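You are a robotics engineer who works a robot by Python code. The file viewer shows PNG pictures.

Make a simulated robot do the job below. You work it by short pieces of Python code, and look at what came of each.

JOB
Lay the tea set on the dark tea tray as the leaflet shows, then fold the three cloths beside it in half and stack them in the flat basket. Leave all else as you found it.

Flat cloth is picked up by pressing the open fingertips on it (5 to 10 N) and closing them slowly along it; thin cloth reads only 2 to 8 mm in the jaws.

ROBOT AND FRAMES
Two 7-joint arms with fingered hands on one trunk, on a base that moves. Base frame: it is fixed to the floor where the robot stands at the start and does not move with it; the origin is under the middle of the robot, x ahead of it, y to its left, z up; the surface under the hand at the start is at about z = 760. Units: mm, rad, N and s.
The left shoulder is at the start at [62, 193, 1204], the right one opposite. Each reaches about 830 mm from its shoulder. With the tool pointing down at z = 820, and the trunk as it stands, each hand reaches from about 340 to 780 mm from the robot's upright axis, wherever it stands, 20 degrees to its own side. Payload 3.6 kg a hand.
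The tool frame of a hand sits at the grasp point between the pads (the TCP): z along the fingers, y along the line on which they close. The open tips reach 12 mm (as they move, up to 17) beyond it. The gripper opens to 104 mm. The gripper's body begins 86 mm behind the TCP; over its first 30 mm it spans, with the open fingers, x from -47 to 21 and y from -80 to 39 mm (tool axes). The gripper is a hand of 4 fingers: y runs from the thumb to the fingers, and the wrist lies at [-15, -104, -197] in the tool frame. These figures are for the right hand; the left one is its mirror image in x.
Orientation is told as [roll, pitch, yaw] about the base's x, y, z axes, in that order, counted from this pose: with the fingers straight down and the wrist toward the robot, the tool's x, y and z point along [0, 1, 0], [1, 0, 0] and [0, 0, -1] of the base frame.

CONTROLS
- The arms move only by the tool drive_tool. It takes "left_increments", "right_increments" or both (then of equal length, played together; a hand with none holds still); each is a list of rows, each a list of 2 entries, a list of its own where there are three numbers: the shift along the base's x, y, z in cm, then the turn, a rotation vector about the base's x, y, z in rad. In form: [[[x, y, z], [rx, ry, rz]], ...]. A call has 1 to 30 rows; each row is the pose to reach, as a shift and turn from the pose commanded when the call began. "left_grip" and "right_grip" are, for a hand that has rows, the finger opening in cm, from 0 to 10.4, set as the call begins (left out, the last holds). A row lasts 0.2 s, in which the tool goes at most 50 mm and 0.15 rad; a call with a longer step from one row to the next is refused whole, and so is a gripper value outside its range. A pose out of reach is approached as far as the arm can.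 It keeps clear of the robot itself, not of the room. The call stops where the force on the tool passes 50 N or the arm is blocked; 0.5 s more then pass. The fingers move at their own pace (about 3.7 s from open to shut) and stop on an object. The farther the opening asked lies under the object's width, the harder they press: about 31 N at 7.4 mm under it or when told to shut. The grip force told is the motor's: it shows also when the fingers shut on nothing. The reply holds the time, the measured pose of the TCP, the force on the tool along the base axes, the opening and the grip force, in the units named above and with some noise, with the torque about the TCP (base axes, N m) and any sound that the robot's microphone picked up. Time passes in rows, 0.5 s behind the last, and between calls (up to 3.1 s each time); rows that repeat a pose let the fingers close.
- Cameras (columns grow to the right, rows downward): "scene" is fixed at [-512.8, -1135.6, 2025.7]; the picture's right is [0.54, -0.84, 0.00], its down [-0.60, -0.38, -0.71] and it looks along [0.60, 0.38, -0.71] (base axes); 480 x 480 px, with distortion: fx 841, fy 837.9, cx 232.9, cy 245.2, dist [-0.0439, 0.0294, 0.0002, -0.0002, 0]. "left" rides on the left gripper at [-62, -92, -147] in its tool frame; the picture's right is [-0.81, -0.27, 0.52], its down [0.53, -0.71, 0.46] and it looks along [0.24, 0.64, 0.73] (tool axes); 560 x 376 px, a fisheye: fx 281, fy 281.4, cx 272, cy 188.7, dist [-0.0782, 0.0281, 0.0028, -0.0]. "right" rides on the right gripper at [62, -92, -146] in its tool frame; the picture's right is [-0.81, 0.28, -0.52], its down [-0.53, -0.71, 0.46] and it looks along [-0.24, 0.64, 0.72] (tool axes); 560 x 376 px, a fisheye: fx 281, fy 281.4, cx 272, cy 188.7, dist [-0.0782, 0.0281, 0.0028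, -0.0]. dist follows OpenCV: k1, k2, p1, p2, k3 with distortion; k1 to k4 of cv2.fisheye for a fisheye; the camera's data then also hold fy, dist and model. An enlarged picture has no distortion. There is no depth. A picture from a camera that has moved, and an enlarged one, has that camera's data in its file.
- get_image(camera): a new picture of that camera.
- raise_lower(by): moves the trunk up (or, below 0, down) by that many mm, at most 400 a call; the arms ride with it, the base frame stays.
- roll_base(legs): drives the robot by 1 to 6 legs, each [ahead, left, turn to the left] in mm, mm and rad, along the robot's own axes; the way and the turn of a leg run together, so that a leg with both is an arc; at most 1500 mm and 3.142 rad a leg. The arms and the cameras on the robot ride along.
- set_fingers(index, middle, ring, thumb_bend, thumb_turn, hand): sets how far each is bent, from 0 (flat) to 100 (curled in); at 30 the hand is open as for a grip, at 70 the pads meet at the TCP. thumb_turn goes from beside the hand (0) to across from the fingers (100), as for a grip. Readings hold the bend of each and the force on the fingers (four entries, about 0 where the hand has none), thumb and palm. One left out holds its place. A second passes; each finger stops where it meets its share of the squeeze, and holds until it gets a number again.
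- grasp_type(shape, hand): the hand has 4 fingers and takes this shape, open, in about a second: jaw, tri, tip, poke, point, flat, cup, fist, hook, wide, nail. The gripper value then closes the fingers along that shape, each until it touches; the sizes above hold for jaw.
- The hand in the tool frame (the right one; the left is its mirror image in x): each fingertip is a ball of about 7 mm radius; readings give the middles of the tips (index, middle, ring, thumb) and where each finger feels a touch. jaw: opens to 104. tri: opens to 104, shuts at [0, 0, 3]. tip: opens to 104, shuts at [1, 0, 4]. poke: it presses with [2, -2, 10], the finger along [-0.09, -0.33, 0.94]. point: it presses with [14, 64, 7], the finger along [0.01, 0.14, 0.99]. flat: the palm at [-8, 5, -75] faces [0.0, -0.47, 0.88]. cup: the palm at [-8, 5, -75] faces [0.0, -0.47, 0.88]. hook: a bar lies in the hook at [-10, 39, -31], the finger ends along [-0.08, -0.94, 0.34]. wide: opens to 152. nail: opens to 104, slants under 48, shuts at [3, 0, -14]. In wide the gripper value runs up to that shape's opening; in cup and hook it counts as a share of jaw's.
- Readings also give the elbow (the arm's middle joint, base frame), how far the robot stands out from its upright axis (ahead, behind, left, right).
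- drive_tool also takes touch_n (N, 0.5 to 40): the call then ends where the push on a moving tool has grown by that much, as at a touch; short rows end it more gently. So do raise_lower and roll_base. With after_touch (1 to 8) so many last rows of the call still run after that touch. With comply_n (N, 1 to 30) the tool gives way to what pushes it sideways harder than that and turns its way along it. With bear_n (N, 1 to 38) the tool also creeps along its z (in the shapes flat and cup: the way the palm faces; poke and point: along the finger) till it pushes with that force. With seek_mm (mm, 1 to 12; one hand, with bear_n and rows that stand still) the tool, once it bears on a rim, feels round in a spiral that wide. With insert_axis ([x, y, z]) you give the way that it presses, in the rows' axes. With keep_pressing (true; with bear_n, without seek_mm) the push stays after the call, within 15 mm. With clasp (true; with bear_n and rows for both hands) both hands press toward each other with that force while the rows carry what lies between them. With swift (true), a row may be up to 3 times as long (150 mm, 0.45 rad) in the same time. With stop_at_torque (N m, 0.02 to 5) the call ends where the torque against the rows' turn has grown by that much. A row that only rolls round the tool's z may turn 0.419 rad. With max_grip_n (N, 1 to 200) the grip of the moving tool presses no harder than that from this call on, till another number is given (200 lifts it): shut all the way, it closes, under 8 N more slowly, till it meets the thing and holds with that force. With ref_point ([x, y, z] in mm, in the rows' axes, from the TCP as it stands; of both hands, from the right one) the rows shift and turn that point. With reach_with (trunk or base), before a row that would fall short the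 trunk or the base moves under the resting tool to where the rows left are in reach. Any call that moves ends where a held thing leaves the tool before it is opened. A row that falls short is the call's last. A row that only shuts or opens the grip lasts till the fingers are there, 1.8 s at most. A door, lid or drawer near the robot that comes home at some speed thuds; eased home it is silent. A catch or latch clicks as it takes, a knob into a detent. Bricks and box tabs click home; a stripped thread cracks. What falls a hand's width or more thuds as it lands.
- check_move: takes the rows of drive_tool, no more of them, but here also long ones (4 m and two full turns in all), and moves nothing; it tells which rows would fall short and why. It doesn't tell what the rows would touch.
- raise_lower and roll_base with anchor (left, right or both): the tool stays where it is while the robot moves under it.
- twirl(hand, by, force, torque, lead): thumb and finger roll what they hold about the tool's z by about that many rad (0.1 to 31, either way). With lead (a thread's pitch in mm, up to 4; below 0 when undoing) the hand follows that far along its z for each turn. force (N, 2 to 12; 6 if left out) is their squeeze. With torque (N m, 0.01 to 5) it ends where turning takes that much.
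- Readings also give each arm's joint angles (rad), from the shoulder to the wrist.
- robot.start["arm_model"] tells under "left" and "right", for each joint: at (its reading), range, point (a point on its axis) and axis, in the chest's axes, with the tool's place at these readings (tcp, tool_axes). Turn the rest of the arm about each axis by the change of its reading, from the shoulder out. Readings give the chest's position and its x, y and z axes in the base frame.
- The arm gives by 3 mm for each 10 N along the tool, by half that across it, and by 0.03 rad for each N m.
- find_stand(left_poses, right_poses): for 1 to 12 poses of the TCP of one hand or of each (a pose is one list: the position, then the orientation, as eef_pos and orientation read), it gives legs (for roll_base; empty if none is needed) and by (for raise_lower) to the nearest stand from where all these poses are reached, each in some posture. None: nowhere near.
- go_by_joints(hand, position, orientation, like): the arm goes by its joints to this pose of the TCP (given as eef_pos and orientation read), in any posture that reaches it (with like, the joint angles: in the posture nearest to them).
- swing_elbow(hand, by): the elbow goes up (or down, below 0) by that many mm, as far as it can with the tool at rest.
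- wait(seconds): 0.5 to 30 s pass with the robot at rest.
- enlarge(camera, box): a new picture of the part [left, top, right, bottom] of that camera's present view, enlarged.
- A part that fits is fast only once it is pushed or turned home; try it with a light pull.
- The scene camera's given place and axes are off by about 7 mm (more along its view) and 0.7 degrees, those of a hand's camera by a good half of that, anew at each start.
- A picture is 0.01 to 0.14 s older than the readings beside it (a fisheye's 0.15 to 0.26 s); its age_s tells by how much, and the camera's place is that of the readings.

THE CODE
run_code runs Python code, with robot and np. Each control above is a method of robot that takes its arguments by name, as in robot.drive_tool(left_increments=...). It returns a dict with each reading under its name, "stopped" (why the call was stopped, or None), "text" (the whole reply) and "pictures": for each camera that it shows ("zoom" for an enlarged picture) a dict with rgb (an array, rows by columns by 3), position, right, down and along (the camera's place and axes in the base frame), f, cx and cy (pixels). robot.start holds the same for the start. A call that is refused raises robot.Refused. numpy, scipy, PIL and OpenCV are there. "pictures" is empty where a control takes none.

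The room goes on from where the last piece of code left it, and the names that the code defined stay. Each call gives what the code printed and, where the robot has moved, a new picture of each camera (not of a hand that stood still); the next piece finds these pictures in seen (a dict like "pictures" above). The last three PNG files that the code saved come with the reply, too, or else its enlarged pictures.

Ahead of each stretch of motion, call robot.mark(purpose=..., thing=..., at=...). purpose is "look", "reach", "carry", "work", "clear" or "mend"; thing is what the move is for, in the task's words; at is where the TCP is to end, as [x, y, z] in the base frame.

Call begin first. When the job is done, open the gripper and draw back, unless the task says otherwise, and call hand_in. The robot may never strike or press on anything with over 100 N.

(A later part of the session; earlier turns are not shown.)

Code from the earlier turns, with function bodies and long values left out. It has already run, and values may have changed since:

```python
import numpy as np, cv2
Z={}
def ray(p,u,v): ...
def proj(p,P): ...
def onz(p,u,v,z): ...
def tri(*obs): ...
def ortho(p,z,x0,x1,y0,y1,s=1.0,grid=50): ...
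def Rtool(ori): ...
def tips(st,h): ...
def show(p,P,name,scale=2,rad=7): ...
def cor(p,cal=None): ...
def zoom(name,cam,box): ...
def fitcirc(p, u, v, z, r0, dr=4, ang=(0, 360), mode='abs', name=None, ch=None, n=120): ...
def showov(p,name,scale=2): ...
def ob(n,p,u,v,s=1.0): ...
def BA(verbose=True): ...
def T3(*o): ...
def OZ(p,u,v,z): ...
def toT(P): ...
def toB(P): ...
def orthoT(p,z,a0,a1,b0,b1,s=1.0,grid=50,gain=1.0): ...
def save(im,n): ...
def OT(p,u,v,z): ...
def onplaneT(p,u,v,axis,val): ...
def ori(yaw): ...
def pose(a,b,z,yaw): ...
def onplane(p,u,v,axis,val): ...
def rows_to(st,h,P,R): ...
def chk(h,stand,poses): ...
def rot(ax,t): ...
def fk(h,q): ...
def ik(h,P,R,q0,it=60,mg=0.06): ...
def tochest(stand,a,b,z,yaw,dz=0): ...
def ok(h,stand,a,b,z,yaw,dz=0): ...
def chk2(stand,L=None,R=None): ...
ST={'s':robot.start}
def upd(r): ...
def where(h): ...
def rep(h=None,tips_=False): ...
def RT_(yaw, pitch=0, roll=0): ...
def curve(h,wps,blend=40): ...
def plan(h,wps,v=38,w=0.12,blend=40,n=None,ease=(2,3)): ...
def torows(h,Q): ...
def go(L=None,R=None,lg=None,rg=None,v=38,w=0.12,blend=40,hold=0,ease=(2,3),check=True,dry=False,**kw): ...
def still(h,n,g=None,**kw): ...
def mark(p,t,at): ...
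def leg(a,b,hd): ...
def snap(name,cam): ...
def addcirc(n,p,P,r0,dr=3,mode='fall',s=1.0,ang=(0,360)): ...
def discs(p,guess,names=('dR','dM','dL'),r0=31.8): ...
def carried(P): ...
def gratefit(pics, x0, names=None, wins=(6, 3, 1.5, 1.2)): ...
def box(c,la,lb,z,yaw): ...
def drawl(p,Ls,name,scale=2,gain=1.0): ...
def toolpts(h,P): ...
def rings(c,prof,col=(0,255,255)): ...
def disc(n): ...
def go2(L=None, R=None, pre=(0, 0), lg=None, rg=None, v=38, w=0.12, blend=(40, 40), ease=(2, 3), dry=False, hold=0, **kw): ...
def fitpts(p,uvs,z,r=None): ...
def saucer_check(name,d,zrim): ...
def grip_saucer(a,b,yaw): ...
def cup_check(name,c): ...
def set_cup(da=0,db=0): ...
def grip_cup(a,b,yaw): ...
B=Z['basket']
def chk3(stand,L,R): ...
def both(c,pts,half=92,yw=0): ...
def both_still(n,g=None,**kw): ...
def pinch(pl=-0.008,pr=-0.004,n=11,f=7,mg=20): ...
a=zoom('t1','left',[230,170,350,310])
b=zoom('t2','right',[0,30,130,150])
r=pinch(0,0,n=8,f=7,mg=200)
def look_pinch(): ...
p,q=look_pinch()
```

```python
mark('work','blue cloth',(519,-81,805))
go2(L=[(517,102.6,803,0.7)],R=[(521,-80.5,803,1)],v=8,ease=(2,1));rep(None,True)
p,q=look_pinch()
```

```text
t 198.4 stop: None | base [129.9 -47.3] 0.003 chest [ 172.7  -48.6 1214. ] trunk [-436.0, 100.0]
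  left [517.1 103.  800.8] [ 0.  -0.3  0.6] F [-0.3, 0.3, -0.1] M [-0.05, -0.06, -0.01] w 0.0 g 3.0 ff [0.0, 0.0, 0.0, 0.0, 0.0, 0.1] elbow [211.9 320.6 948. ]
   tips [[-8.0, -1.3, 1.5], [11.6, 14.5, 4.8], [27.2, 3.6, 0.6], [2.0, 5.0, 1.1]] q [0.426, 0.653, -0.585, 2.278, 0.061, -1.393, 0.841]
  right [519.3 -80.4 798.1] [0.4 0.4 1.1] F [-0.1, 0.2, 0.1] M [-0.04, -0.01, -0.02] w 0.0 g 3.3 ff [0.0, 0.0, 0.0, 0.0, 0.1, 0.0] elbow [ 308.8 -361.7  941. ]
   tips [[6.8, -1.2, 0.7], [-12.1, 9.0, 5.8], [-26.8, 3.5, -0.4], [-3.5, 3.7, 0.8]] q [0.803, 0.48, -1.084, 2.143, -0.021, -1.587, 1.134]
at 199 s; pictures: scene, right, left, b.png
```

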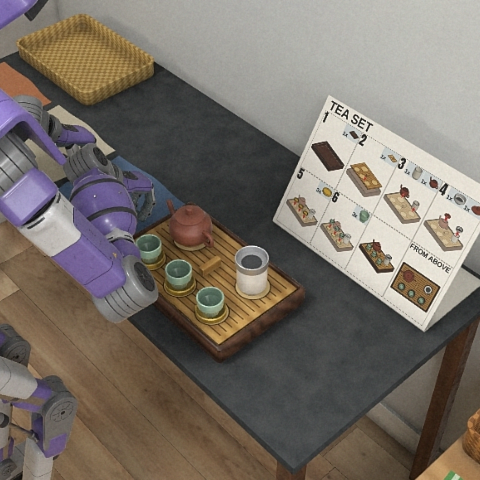

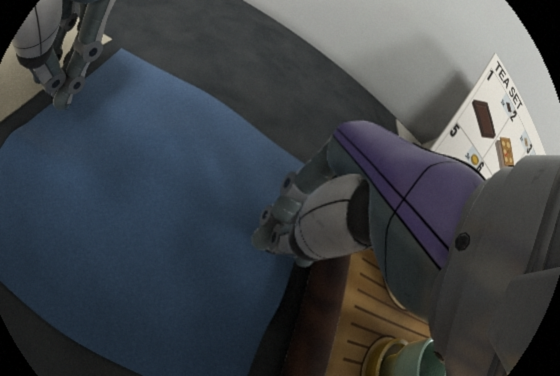

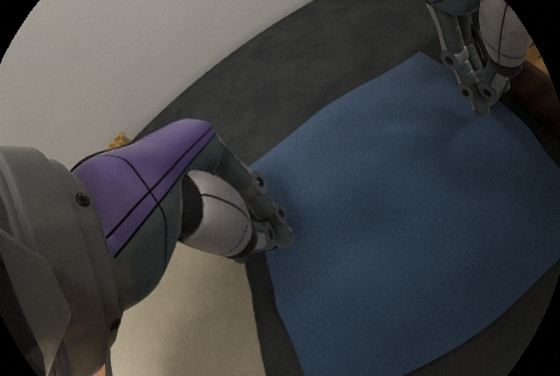

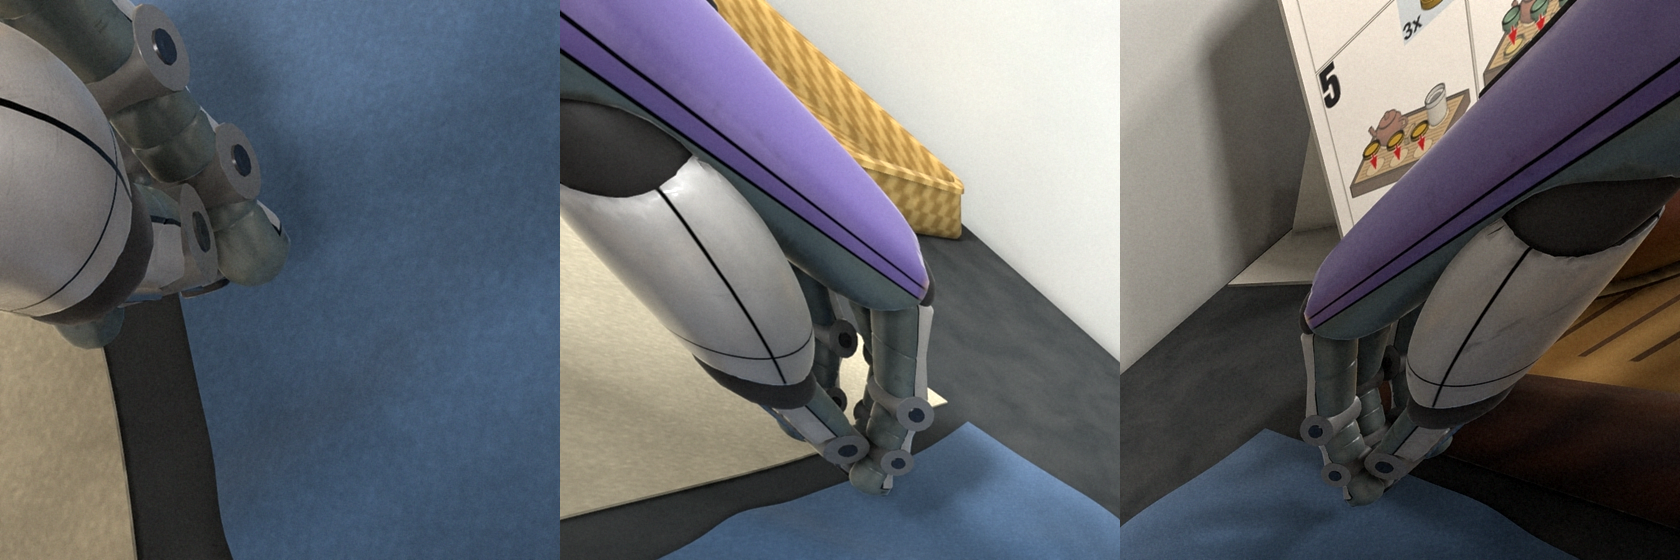

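```python
mark('mend','blue cloth',(519,-81,772))
go2(L=[(516,102,781,1,-0.9)],R=[(520,-80,781,1,-0.9)],lg=104,rg=104,v=1.3,ease=(1,1));rep(None,True)
```

```text
t 202.3 stop: None | base [129.9 -47.3] 0.003 chest [ 172.7  -48.5 1214. ] trunk [-436.0, 100.0]
  left [516.  102.  781.2] [-0.1 -0.2  0.7] F [0.1, 0.0, 0.5] M [0.01, 0.04, 0.0] w 94.8 g 0.0 ff [0.1, 0.1, 0.0, 0.1, 0.0, 0.0] elbow [205.4 317.7 945. ]
   tips [[-6.2, 59.2, 3.7], [11.2, 59.3, 3.7], [26.1, 58.3, 0.1], [0.1, -60.0, 1.2]] q [0.401, 0.641, -0.599, 2.227, 0.026, -1.332, 0.848]
  right [520.2 -80.6 780.3] [-0.3 -1.1  1. ] F [0.2, 0.3, 0.6] M [-0.04, 0.07, -0.03] w 94.8 g 0.0 ff [0.0, 0.1, 0.1, 0.1, 0.0, 0.0] elbow [ 301.6 -361.7  938. ]
   tips [[5.7, 57.8, 3.0], [-11.2, 58.3, 3.4], [-27.0, 59.6, 0.5], [0.3, -59.8, 1.3]] q [0.778, 0.478, -1.108, 2.098, -0.084, -1.531, 1.15]
at 202 s; pictures: scene, right, left
```

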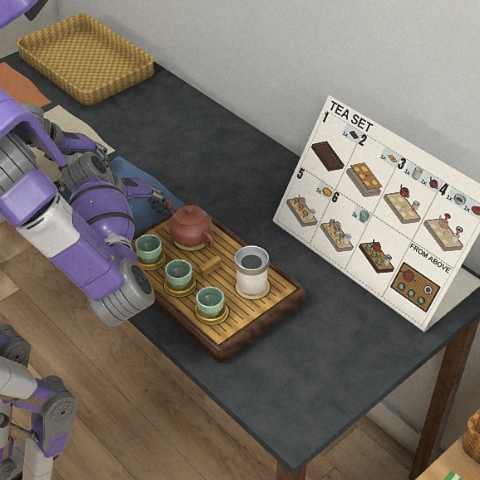

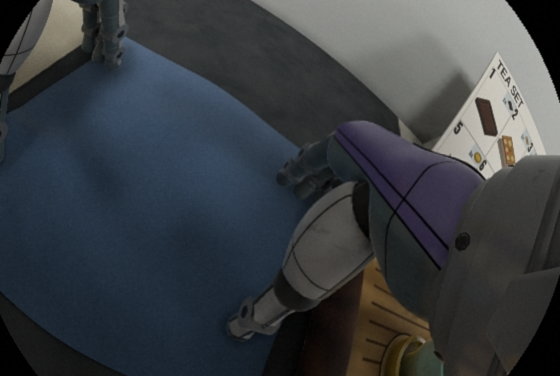

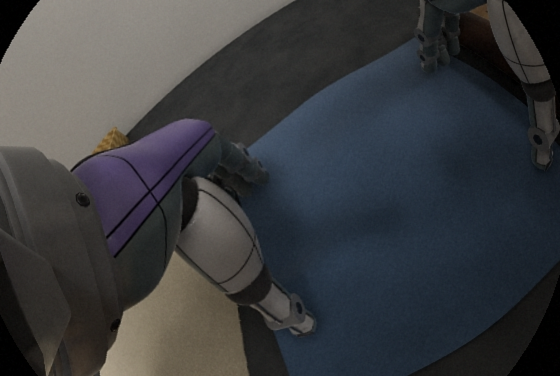

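```python
ax=toB([0,1,0])
def press(pl,pr,n=8,f=8,g=None,**kw):
    a=dict(left_increments=[[[0,0,0],[float(x) for x in ax*pl]]]*n,right_increments=[[[0,0,0],[float(x) for x in ax*pr]]]*n)
    if g is not None: a.update(left_grip=g/10,right_grip=g/10)
    r=upd(robot.drive_tool(**a,bear_n=f,**kw));rep(None,True)
    for h in('left','right'):
        F=np.array(r[h+'_wrist_force']);M=np.array(r[h+'_torque']);print(h,'mean',r.get(h+'_mean force'),'centre of push ahead mm',round(-1000*(M@ax)/max(F[2],.5),1))
    return r
r=press(-0.014,0.0)
```

```text
t 206.3 stop: None | base [129.8 -47.3] 0.003 chest [ 171.5  -48.8 1214. ] trunk [-436.0, 100.0]
  left [516.2 101.5 771.8] [-0.3 -1.3  1. ] F [-0.2, 0.4, 8.4] M [0.06, 0.1, -0.03] w 101.2 g 0.1 ff [0.1, 0.1, 0.1, 0.0, 0.0, 0.0] elbow [199.9 315.1 943. ]
   tips [[-6.2, 59.2, 3.7], [11.2, 59.3, 3.7], [26.1, 58.3, 0.1], [0.1, -59.0, 2.1]] q [0.38, 0.634, -0.602, 2.199, -0.01, -1.285, 0.862]
  right [520.7 -80.6 771.5] [-0.3 -1.4  1. ] F [-2.1, -0.6, 9.3] M [-0.15, -0.05, -0.07] w 95.1 g 0.2 ff [0.0, 0.0, 0.0, 0.0, 0.1, 0.0] elbow [ 299.1 -360.3  937. ]
   tips [[5.7, 57.8, 3.0], [-11.2, 58.3, 3.4], [-27.0, 59.6, 0.5], [0.3, -59.8, 1.3]] q [0.766, 0.476, -1.114, 2.07, -0.101, -1.501, 1.157]
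left mean [-0.32, 0.14, 5.97] centre of push ahead mm -13.4
right mean [-0.12, -0.19, 5.95] centre of push ahead mm 9.6
at 206 s; pictures: scene, right, left
```

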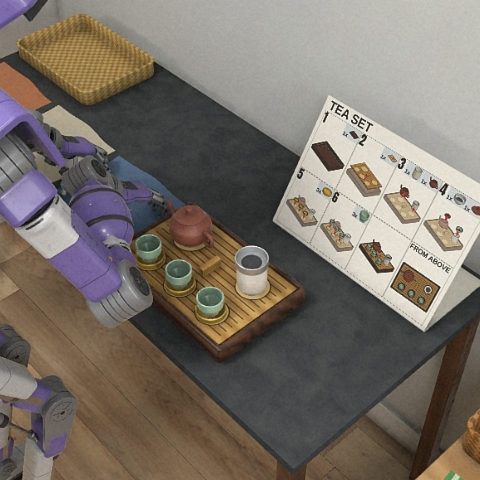

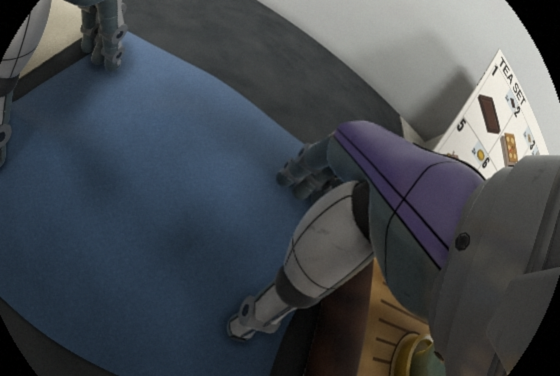

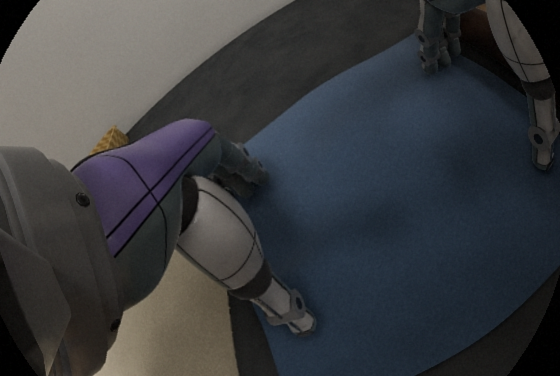

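```python
r=press(0.003,0.003,n=7,f=8,g=72)
def look2():
    p=snap('lfull','left');q=snap('rfull','right');b=zoom('t2','right',[0,0,200,200]);c=zoom('t3','left',[370,0,560,190])
    save(np.hstack([np.clip(x['rgb']*1.7,0,255).astype(np.uint8) for x in(b,c)]),'b.png');return p,q
p,q=look2()
save(np.hstack([orthoT(p,763,370,670,-140,160,2,25,1.6),orthoT(q,763,370,670,-140,160,2,25,1.6)]),'a.png')
```

```text
t 210.3 stop: None | base [129.9 -47.3] 0.003 chest [ 172.5  -48.7 1214.1] trunk [-436.0, 100.0]
  left [517.8 101.3 771.8] [-0.2 -1.5  1. ] F [1.8, -0.9, 5.3] M [0.01, -0.11, 0.01] w 25.2 g 2.1 ff [0.0, 0.1, 0.1, 0.0, 0.0, 0.0] elbow [199.9 315.1 943. ]
   tips [[-5.8, 12.8, 3.6], [10.8, 22.0, 3.2], [27.0, 15.1, 0.9], [-0.5, -15.2, 2.3]] q [0.379, 0.632, -0.602, 2.199, -0.016, -1.281, 0.862]
  right [522.5 -80.9 771.5] [-0.4 -1.3  0.9] F [1.8, -0.9, 9.7] M [-0.08, -0.02, -0.02] w 27.0 g 2.2 ff [0.0, 0.1, 0.0, 0.0, 0.0, 0.0] elbow [ 299.1 -360.3  937. ]
   tips [[5.5, 14.4, 1.3], [-11.3, 23.6, 3.1], [-27.5, 16.9, -0.4], [0.6, -12.3, 1.1]] q [0.768, 0.475, -1.11, 2.068, -0.099, -1.501, 1.155]
left mean [-2.29, 0.33, 7.51] centre of push ahead mm 19.5
right mean [-0.07, 0.44, 7.42] centre of push ahead mm 4.2
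at 210 s; pictures: scene, right, left, b.png, a.png
```

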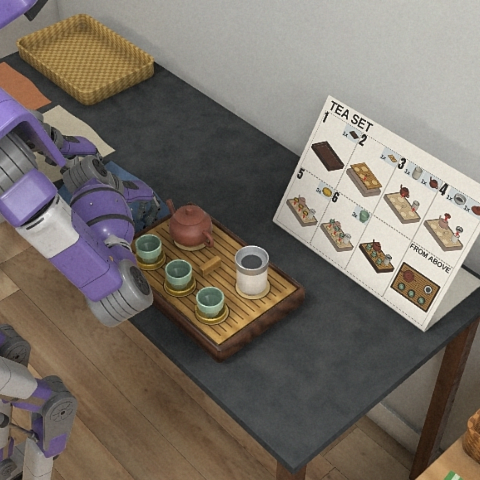

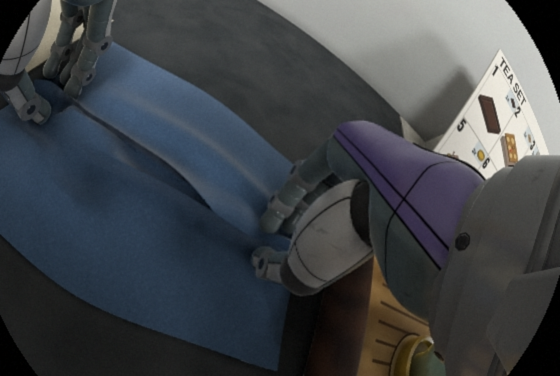

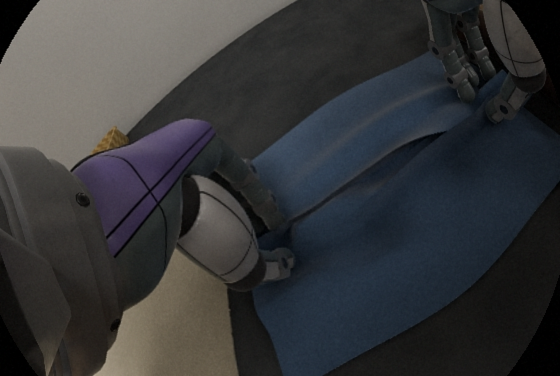

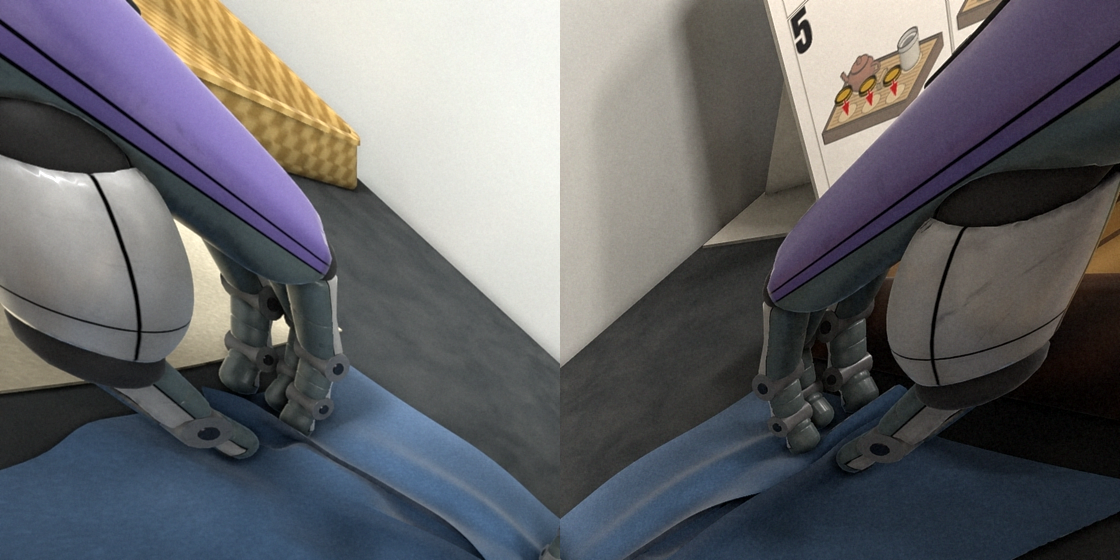

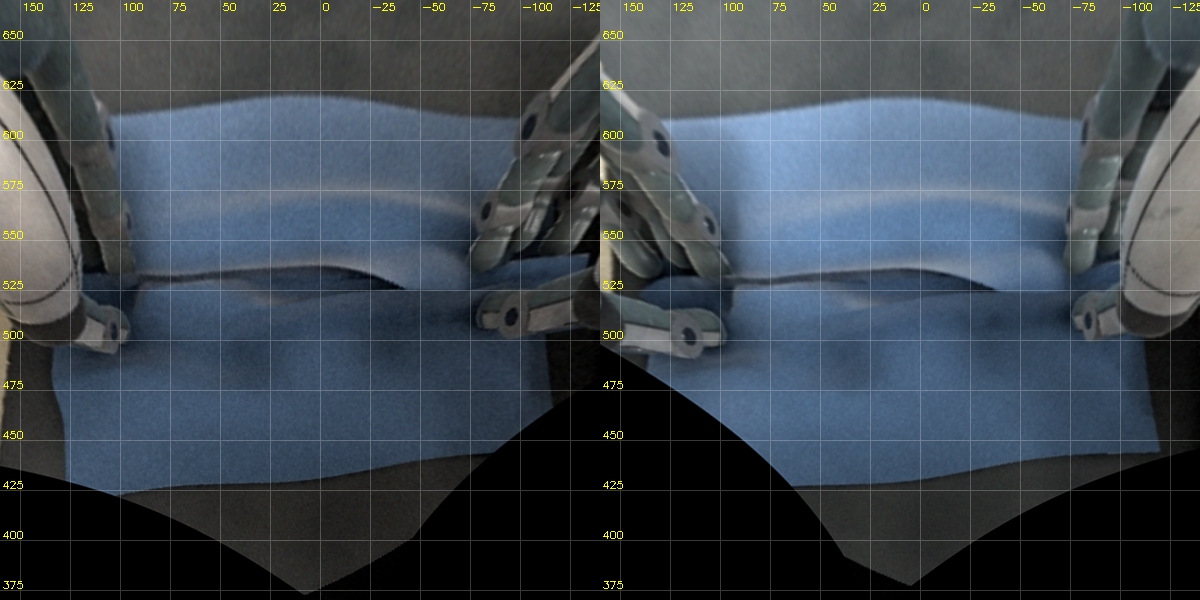

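```python
r=press(0,0,n=8,f=7,g=0)
p,q=look2()
save(np.hstack([orthoT(p,763,370,670,-140,160,2,25,1.6),orthoT(q,763,370,670,-140,160,2,25,1.6)]),'a.png')
```

```text
t 212.7 stop: None | base [129.8 -47.3] 0.003 chest [ 172.   -48.5 1214. ] trunk [-436.0, 100.0]
  left [517.8 101.4 773.3] [-0.5 -1.6  1. ] F [0.2, -1.0, 8.8] M [-0.05, -0.03, 0.02] w 0.0 g 31.0 ff [0.0, 0.0, 0.1, 0.0, 0.0, 0.0] elbow [199.9 315.1 943. ]
   tips [[-6.1, 7.0, 5.3], [10.5, 6.0, 1.7], [26.0, 2.0, 1.6], [-0.4, -5.7, 1.1]] q [0.379, 0.632, -0.599, 2.203, -0.012, -1.281, 0.862]
  right [521.3 -79.5 773.4] [-0.1 -1.1  0.9] F [1.7, 2.1, 7.4] M [0.04, -0.04, -0.03] w 5.2 g 31.3 ff [0.0, 0.1, 0.1, 0.0, 0.0, 0.0] elbow [ 300.  -360.1  937. ]
   tips [[6.9, 8.6, 3.9], [-10.8, 9.3, 2.2], [-25.7, 5.7, 0.2], [0.1, -2.4, 0.6]] q [0.768, 0.473, -1.107, 2.073, -0.093, -1.506, 1.154]
left mean [1.09, -0.55, 7.8] centre of push ahead mm 4.8
right mean [1.3, 1.05, 7.57] centre of push ahead mm 3.7
at 213 s; pictures: scene, right, left, b.png, a.png
```

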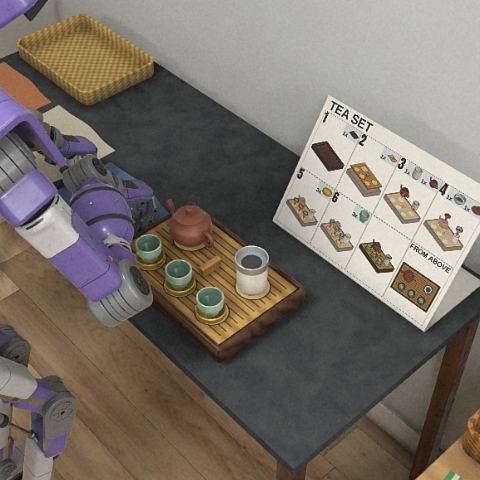

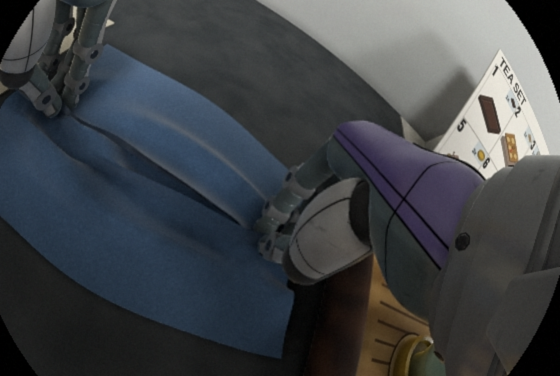

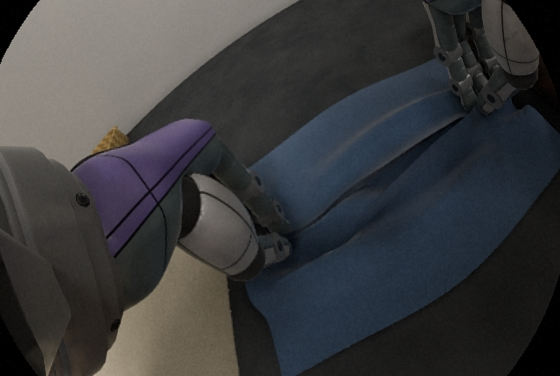

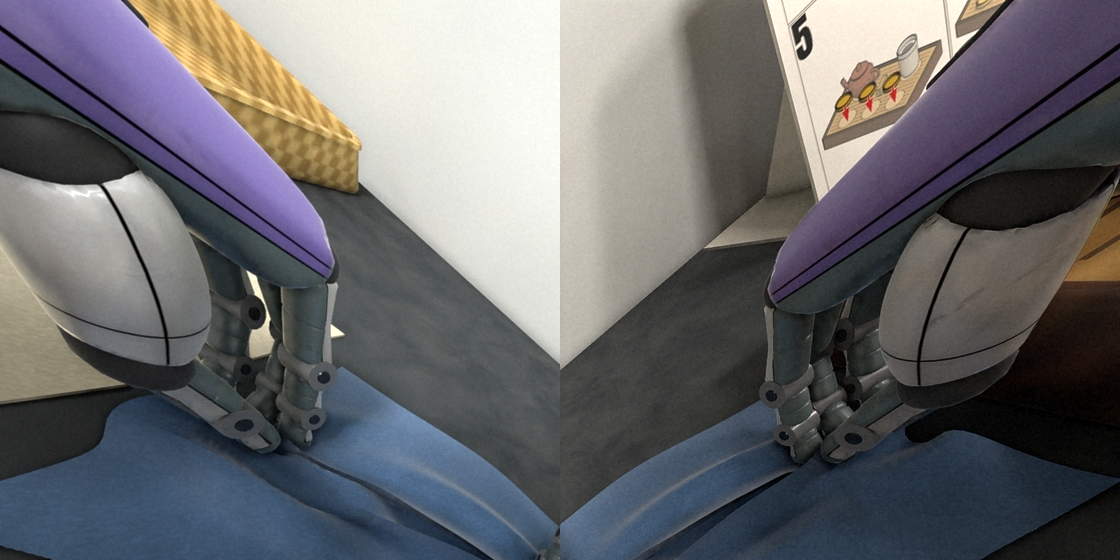

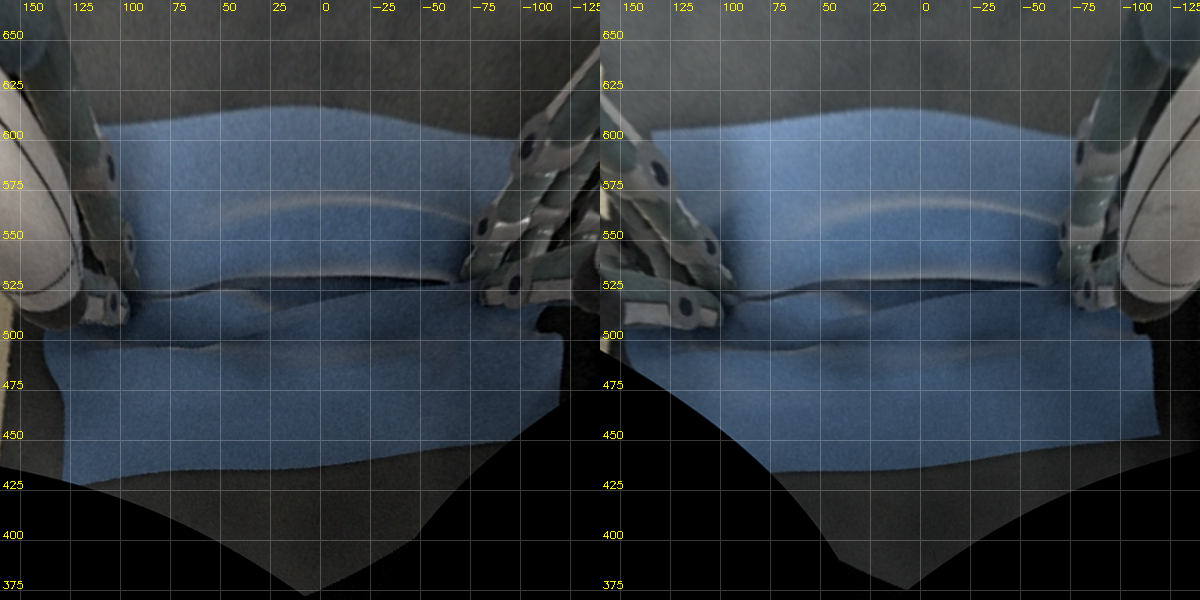

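```python
mark('work','blue cloth',(520,-80,810))
go2(L=[(518,101.4,808,1,-1)],R=[(521,-80,808,1,-1)],v=7,ease=(2,1));rep(None,True)
p,q=look2()
```

```text
t 214.4 stop: None | base [129.8 -47.3] 0.003 chest [ 172.8  -48.6 1214. ] trunk [-436.0, 100.0]
  left [516.8 101.6 804. ] [ 0.4 -0.5  1. ] F [-0.6, -1.5, -0.4] M [-0.03, -0.07, 0.02] w 0.0 g 30.9 ff [0.0, 0.1, 0.1, 0.0, 0.0, 0.0] elbow [211.1 316.2 944. ]
   tips [[-6.9, 8.1, 6.0], [11.3, 5.2, 3.1], [28.2, -0.2, 0.8], [-2.0, -4.5, 2.1]] q [0.422, 0.632, -0.579, 2.286, 0.042, -1.415, 0.831]
  right [519.9 -81.3 804.2] [-0.4 -0.7  0.9] F [0.5, 1.7, 0.3] M [-0.02, 0.06, -0.03] w 1.2 g 31.3 ff [0.0, 0.0, 0.0, 0.0, 0.1, 0.0] elbow [ 307.1 -359.1  939. ]
   tips [[7.3, 7.8, 5.0], [-11.6, 9.6, 1.6], [-26.7, 3.5, 0.1], [-0.5, -2.1, 0.9]] q [0.792, 0.469, -1.073, 2.161, -0.052, -1.609, 1.115]
at 215 s; pictures: scene, right, left, b.png
```

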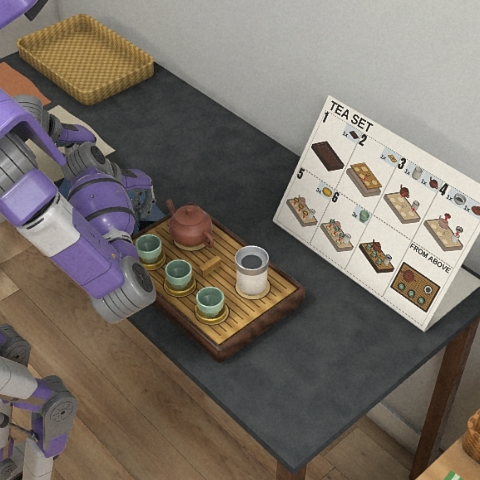

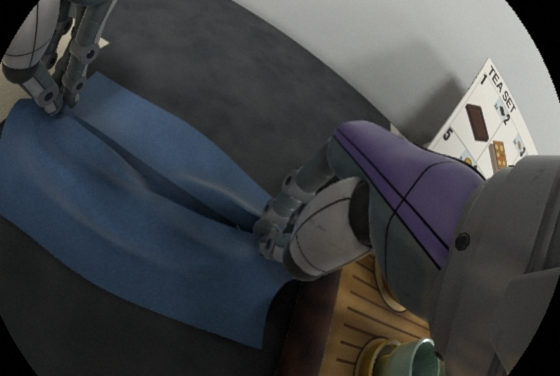

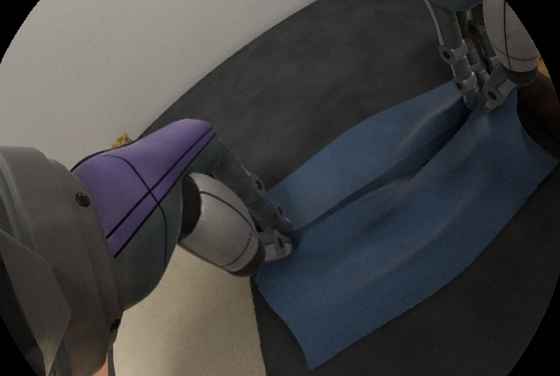

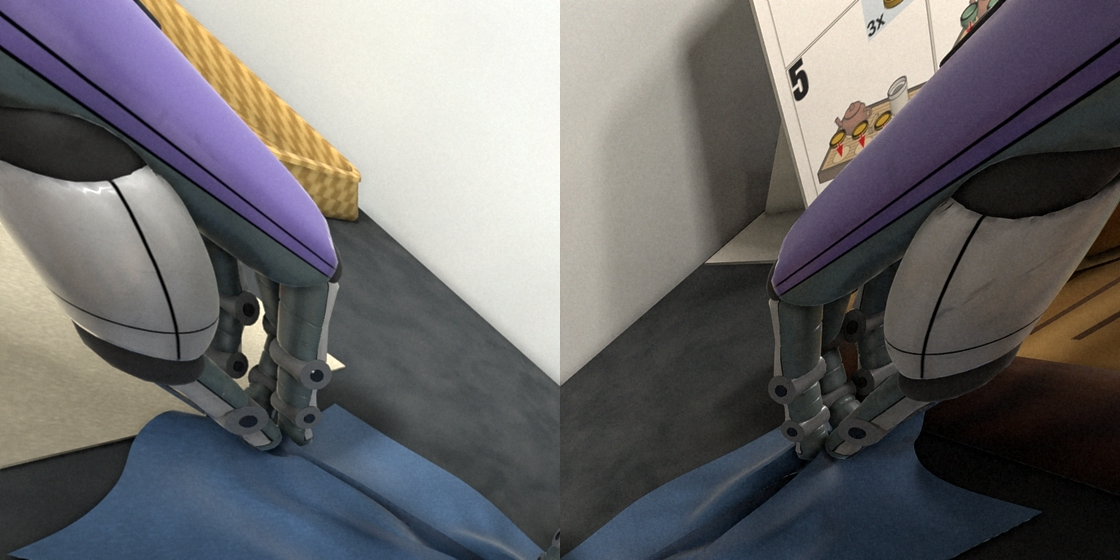

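```python
mark('work','blue cloth',(565,-80,905))
go2(L=[(520,100.5,850,1,0),(562,100.5,905,1,0)],R=[(523,-80.3,850,1,0),(565,-80.3,905,1,0)],v=14,ease=(2,3),blend=(30,30));rep(None,True)
b=zoom('t2','right',[0,30,340,370]);c=zoom('t3','left',[220,30,560,370]);s=zoom('t4','scene',[60,110,210,260])
save(np.hstack([np.clip(x['rgb']*1.7,0,255).astype(np.uint8) for x in(b,c)]),'b.png');save(s['rgb'],'c.png')
```

```text
t 217.3 stop: None | base [129.9 -47.3] 0.003 chest [ 172.8  -48.6 1213.9] trunk [-436.0, 100.0]
  left [561.9 100.6 905.6] [ 0.  -0.3  1. ] F [-0.3, -0.5, 0.1] M [0.01, -0.02, 0.02] w 0.0 g 31.6 ff [0.0, 0.2, 0.0, 0.1, 0.0, 0.1] elbow [292.1 301.6 955. ]
   tips [[-6.9, 8.1, 6.0], [11.3, 5.2, 3.1], [28.2, -0.2, 0.8], [-2.0, -4.5, 2.1]] q [0.728, 0.571, -0.496, 2.346, 0.281, -1.738, 0.749]
  right [565.1 -80.5 904.7] [0.3 0.  1.5] F [0.0, 0.4, 0.0] M [0.0, 0.01, 0.0] w 1.2 g 30.9 ff [0.0, 0.0, 0.0, 0.0, 0.0, 0.0] elbow [ 368.3 -336.7  965. ]
   tips [[7.3, 7.8, 5.0], [-11.6, 9.6, 1.6], [-26.7, 3.5, 0.1], [0.3, -0.9, -0.3]] q [1.004, 0.384, -0.906, 2.213, 0.188, -1.84, 0.99]
at 218 s; pictures: scene, right, left, b.png, c.png
```

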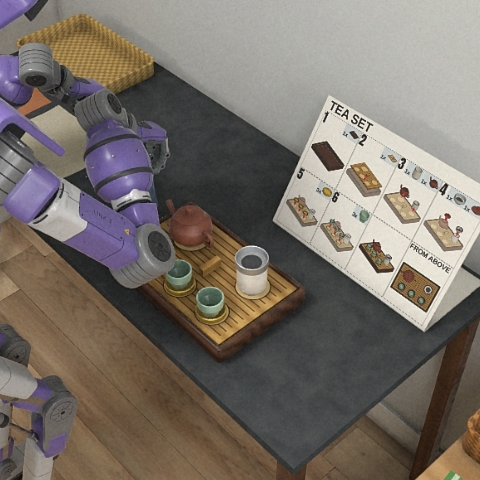

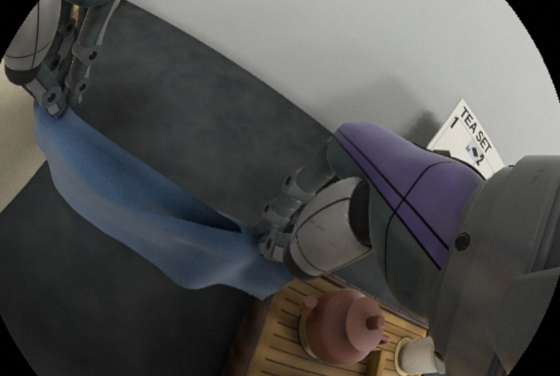

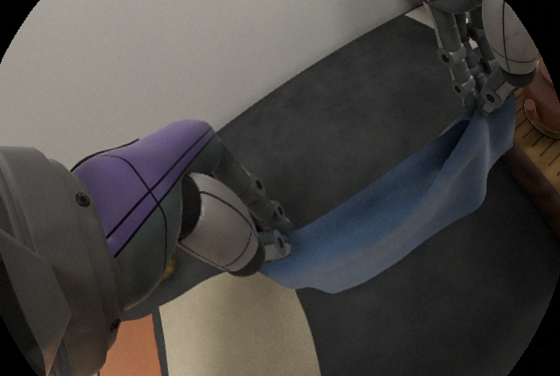

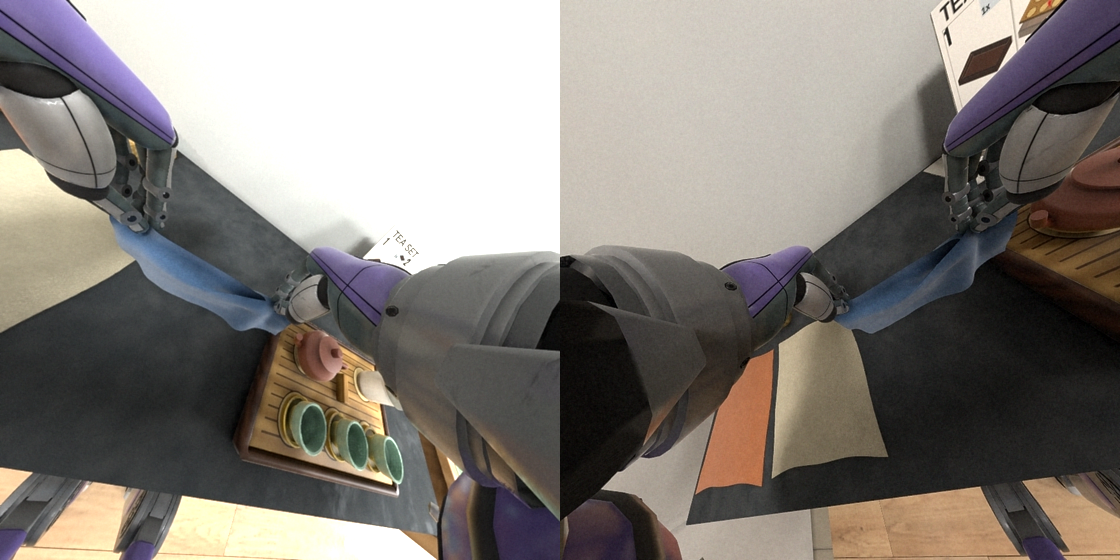

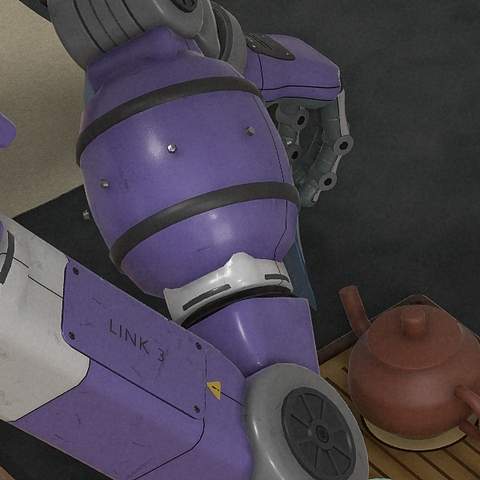

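```python
def orthoV(p,a,b0,b1,z0,z1,s=3,grid=25,gain=1.6):
    q=cor(p);zs=z1-np.arange(int((z1-z0)*s))/s;bs=b1-np.arange(int((b1-b0)*s))/s
    Zz,Bb=np.meshgrid(zs,bs,indexing='ij');P=toB(np.stack([np.full(Zz.size,a),Bb.ravel(),Zz.ravel()],1))
    uv=proj(q,P).astype(np.float32);im=cv2.remap(np.ascontiguousarray(p['rgb']),uv[:,0].reshape(Zz.shape),uv[:,1].reshape(Zz.shape),cv2.INTER_CUBIC)
    im=np.clip(im*float(gain),0,255).astype(np.uint8);ov=im.copy()
    for z in range(int(np.ceil(z0/grid))*grid,int(z1),grid):
        r=int((z1-z)*s);cv2.line(ov,(0,r),(im.shape[1],r),(255,255,255),1)
        for i in(im,ov):cv2.putText(i,str(z),(2,r-2),0,0.35,(255,255,0),1)
    for b in range(int(np.ceil(b0/grid))*grid,int(b1),grid):
        c=int((b1-b)*s);cv2.line(ov,(c,0),(c,im.shape[0]),(255,255,255),1)
        for i in(im,ov):cv2.putText(i,str(b),(c+2,10),0,0.35,(255,255,0),1)
    return cv2.addWeighted(im,.8,ov,.2,0)
hl=zoom('hl','left',[250,80,530,310]);hr=zoom('hr','right',[20,80,310,320])
p=snap('lfull','left');q=snap('rfull','right')
save(np.hstack([orthoV(p,563,-150,170,700,920,2.5),orthoV(q,563,-150,170,700,920,2.5)]),'a.png')
hl2=zoom('hl2','left',[400,85,530,235]);hr2=zoom('hr2','right',[160,190,300,320]);hl3=zoom('hl3','left',[245,190,385,310]);hr3=zoom('hr3','right',[15,85,165,245])
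g=lambda x:np.clip(x['rgb']*1.8,0,255).astype(np.uint8)
save(np.vstack([np.hstack([g(hl3),g(hl2)]),np.hstack([g(hr3),g(hr2)])]),'b.png')
```

```text
at 218 s; pictures: a.png, b.png
```

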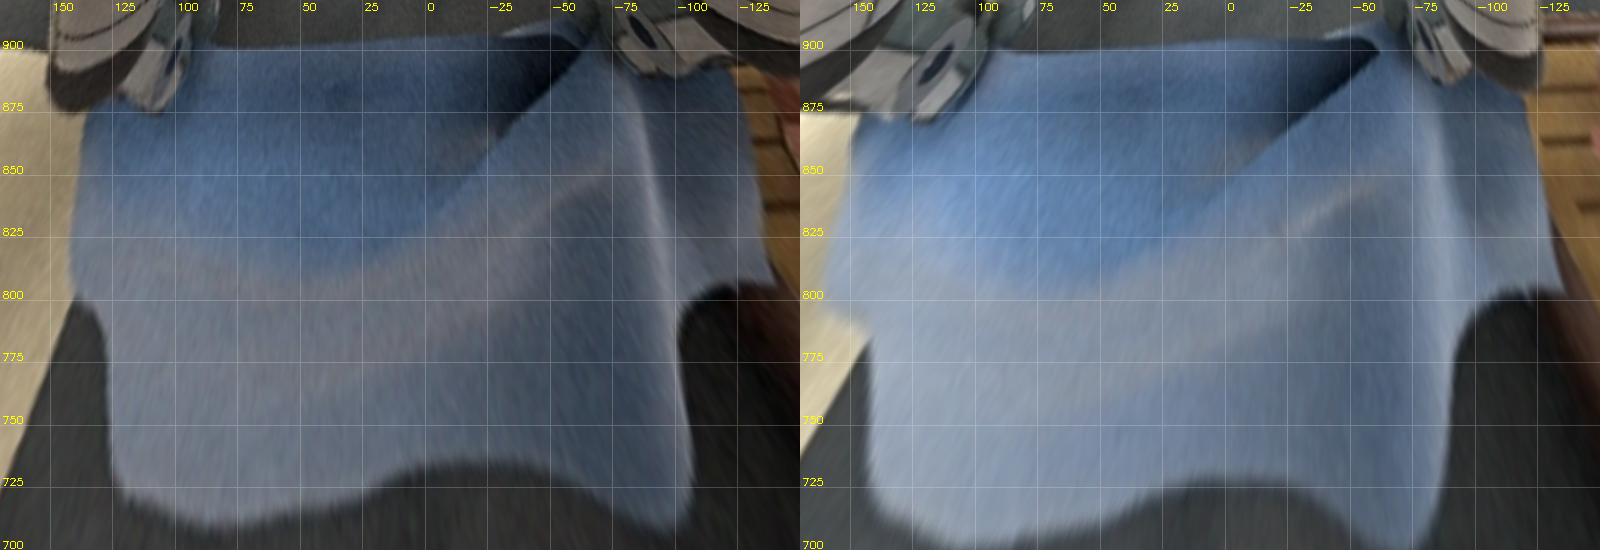

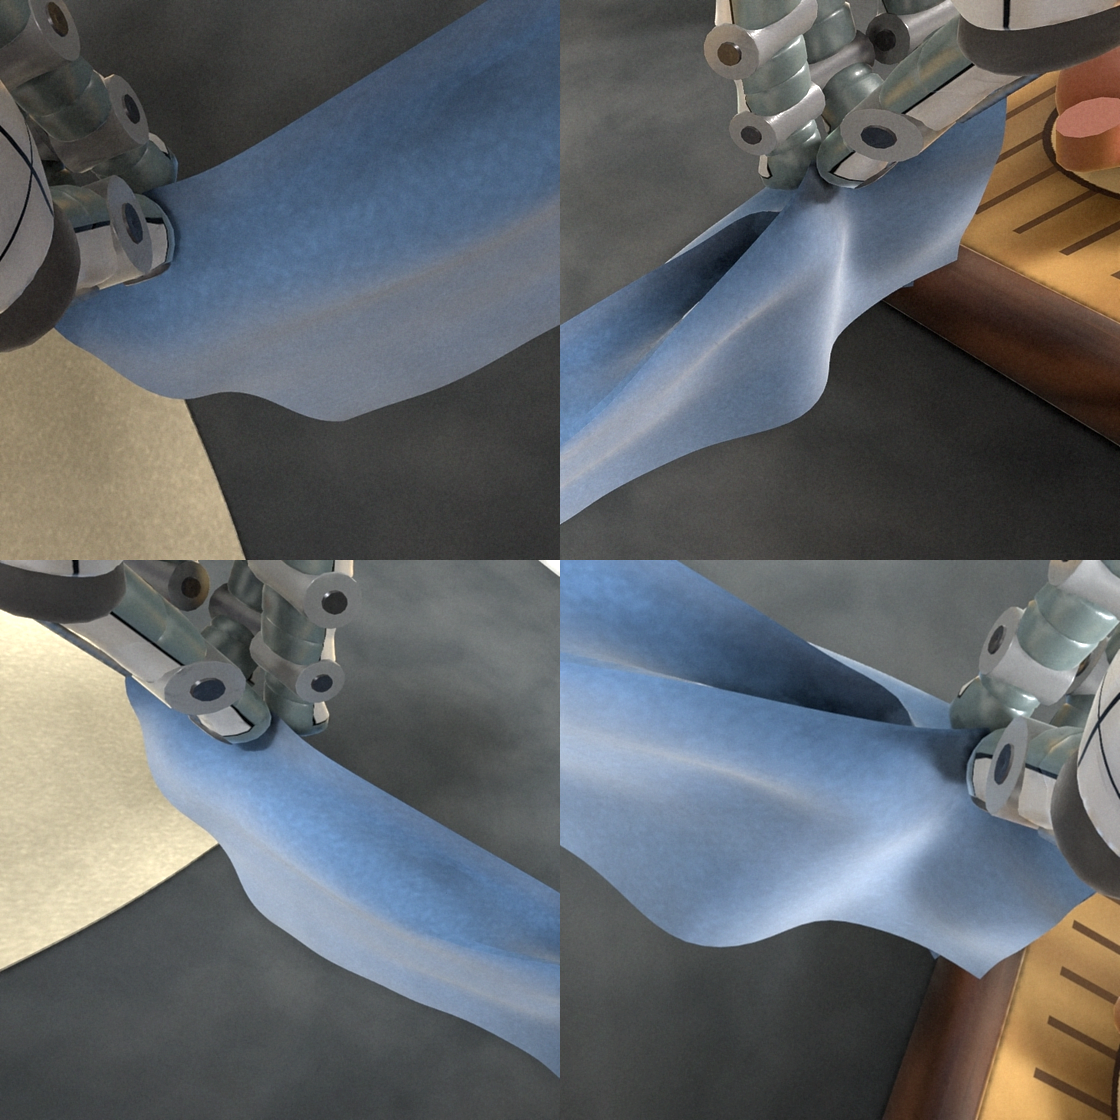

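```python
def TT(*o): X,e=T3(*o);return toT(X),e
print('near-right',TT((hl2,398,260),(hr2,422,417)))
print('far-right',TT((hl2,353,286),(hr2,376,400)),TT((hl2,353,286),(hr2,376,400),(Z['t4'],316,310)))
print('near-left',TT((hl3,343,420),(hr3,262,352)))
print('bulge near right',TT((hl2,262,405),(hr2,150,386)))
print('left mid edge',TT((hl3,150,393),(hr3,160,225)))
s=zoom('t5','scene',[130,160,210,240])
```

```text
near-right (array([ 556. , -127.4,  823.6]), [0.4, 0.4])
far-right (array([ 557.2, -116.9,  816.1]), [0.1, 0.1]) (array([ 559.1, -118. ,  815.1]), [1.3, 1.6, 2.8])
near-left (array([542.4, 102.4, 794.5]), [0.6, 0.6])
bulge near right (array([531. , -61.1, 826.3]), [0.5, 0.5])
left mid edge (array([547.7, 127.3, 851.9]), [0.7, 0.7])
at 218 s; pictures: 387_zoom.png
```

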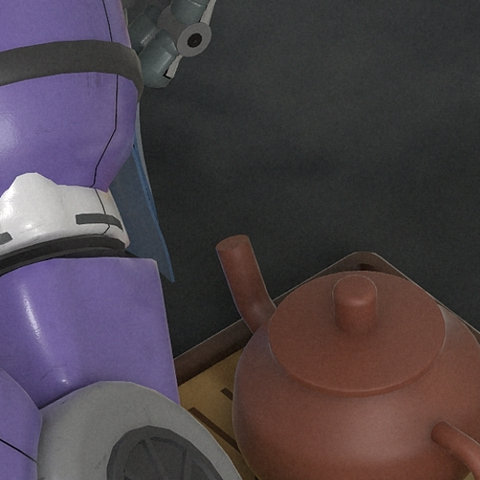

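```python
mark('carry','blue cloth',(822,430,779))
go2(L=[(600,100.5,935,1,0)],R=[(603,-80.3,935,1,0)],v=14,ease=(2,2));rep()
r=upd(robot.roll_base(legs=[leg(142,430,0)]));rep(None,True)
```

```text
t 219.8 stop: None | base [129.8 -47.3] 0.003 chest [ 172.8  -48.6 1213.8] trunk [-436.0, 100.0]
  left [600.4 100.4 934.6] [-0.4  0.2  1. ] F [-0.1, -0.4, -0.1] M [0.02, -0.02, 0.02] w 0.0 g 31.0 ff [0.1, 0.1, 0.0, 0.1, 0.0, 0.0] elbow [333.5 287.4 966. ]
  right [603.4 -79.9 935.1] [0.3 0.  0.9] F [0.1, 0.2, 0.1] M [-0.01, 0.04, 0.0] w 1.2 g 31.1 ff [0.1, 0.1, 0.0, 0.0, 0.0, 0.0] elbow [ 397.  -324.4  985. ]
t 224.7 stop: None | base [142.  432.8] -0.002 chest [ 183.7  429.7 1213.8] trunk [-436.0, 100.0]
  left [611.1 579.6 934.6] [-0.4  0.1  1.1] F [0.1, -0.1, -0.1] M [-0.03, 0.02, -0.01] w 0.0 g 30.6 ff [0.0, 0.1, 0.1, 0.1, 0.0, 0.1] elbow [343.6 767.1 966. ]
   tips [[-6.9, 8.1, 6.0], [11.3, 5.2, 3.1], [28.2, -0.2, 0.8], [-2.0, -4.5, 2.1]] q [0.88, 0.518, -0.471, 2.236, 0.356, -1.789, 0.698]
  right [614.3 399.3 935.2] [0.3 0.  1.1] F [-0.1, 0.4, 0.5] M [-0.04, 0.05, -0.03] w 1.2 g 31.0 ff [0.1, 0.1, 0.0, 0.0, 0.0, 0.0] elbow [408.3 154.7 985. ]
   tips [[7.3, 7.8, 5.0], [-11.6, 9.6, 1.6], [-26.7, 3.5, 0.1], [0.3, -0.9, -0.3]] q [1.119, 0.344, -0.852, 2.11, 0.272, -1.855, 0.948]
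at 225 s; pictures: scene, right, left
```

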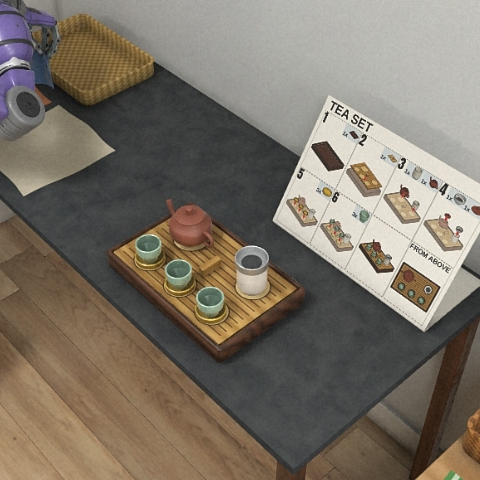

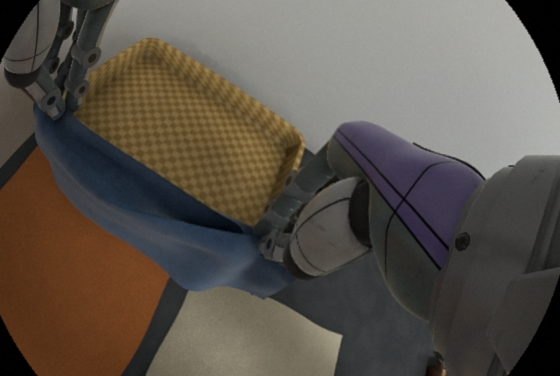

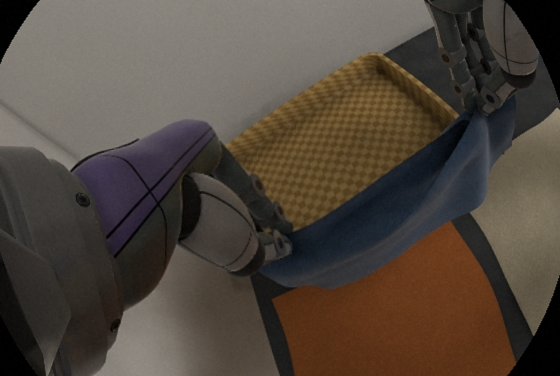

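```python
p=snap('l30full','left');q=snap('r30full','right');s=zoom('s30','scene',[0,0,130,130]);s2=zoom('s31','scene',[0,70,130,200])
w=zoom('wall','left',[100,176,400,376])
print('rim far-right',TT((p,378,55),(q,303,137),(B,387,152)),'rim far-left',TT((q,152,39),(B,208,37)))
save(np.hstack([orthoT(p,765,350,960,130,760,1.2,50,1.4),orthoT(q,765,350,960,130,760,1.2,50,1.4)]),'a.png')
save(np.hstack([np.clip(s['rgb']*1.5,0,255).astype(np.uint8),np.clip(s2['rgb']*1.5,0,255).astype(np.uint8)]),'b.png');save(np.clip(w['rgb']*1.6,0,255).astype(np.uint8),'c.png')
```

```text
rim far-right (array([903.1, 355.3, 807.2]), [7.0, 3.6, 3.9]) rim far-left (array([899.3, 682.8, 807.1]), [0.2, 0.2])
at 228 s; pictures: a.png, b.png, c.png
```

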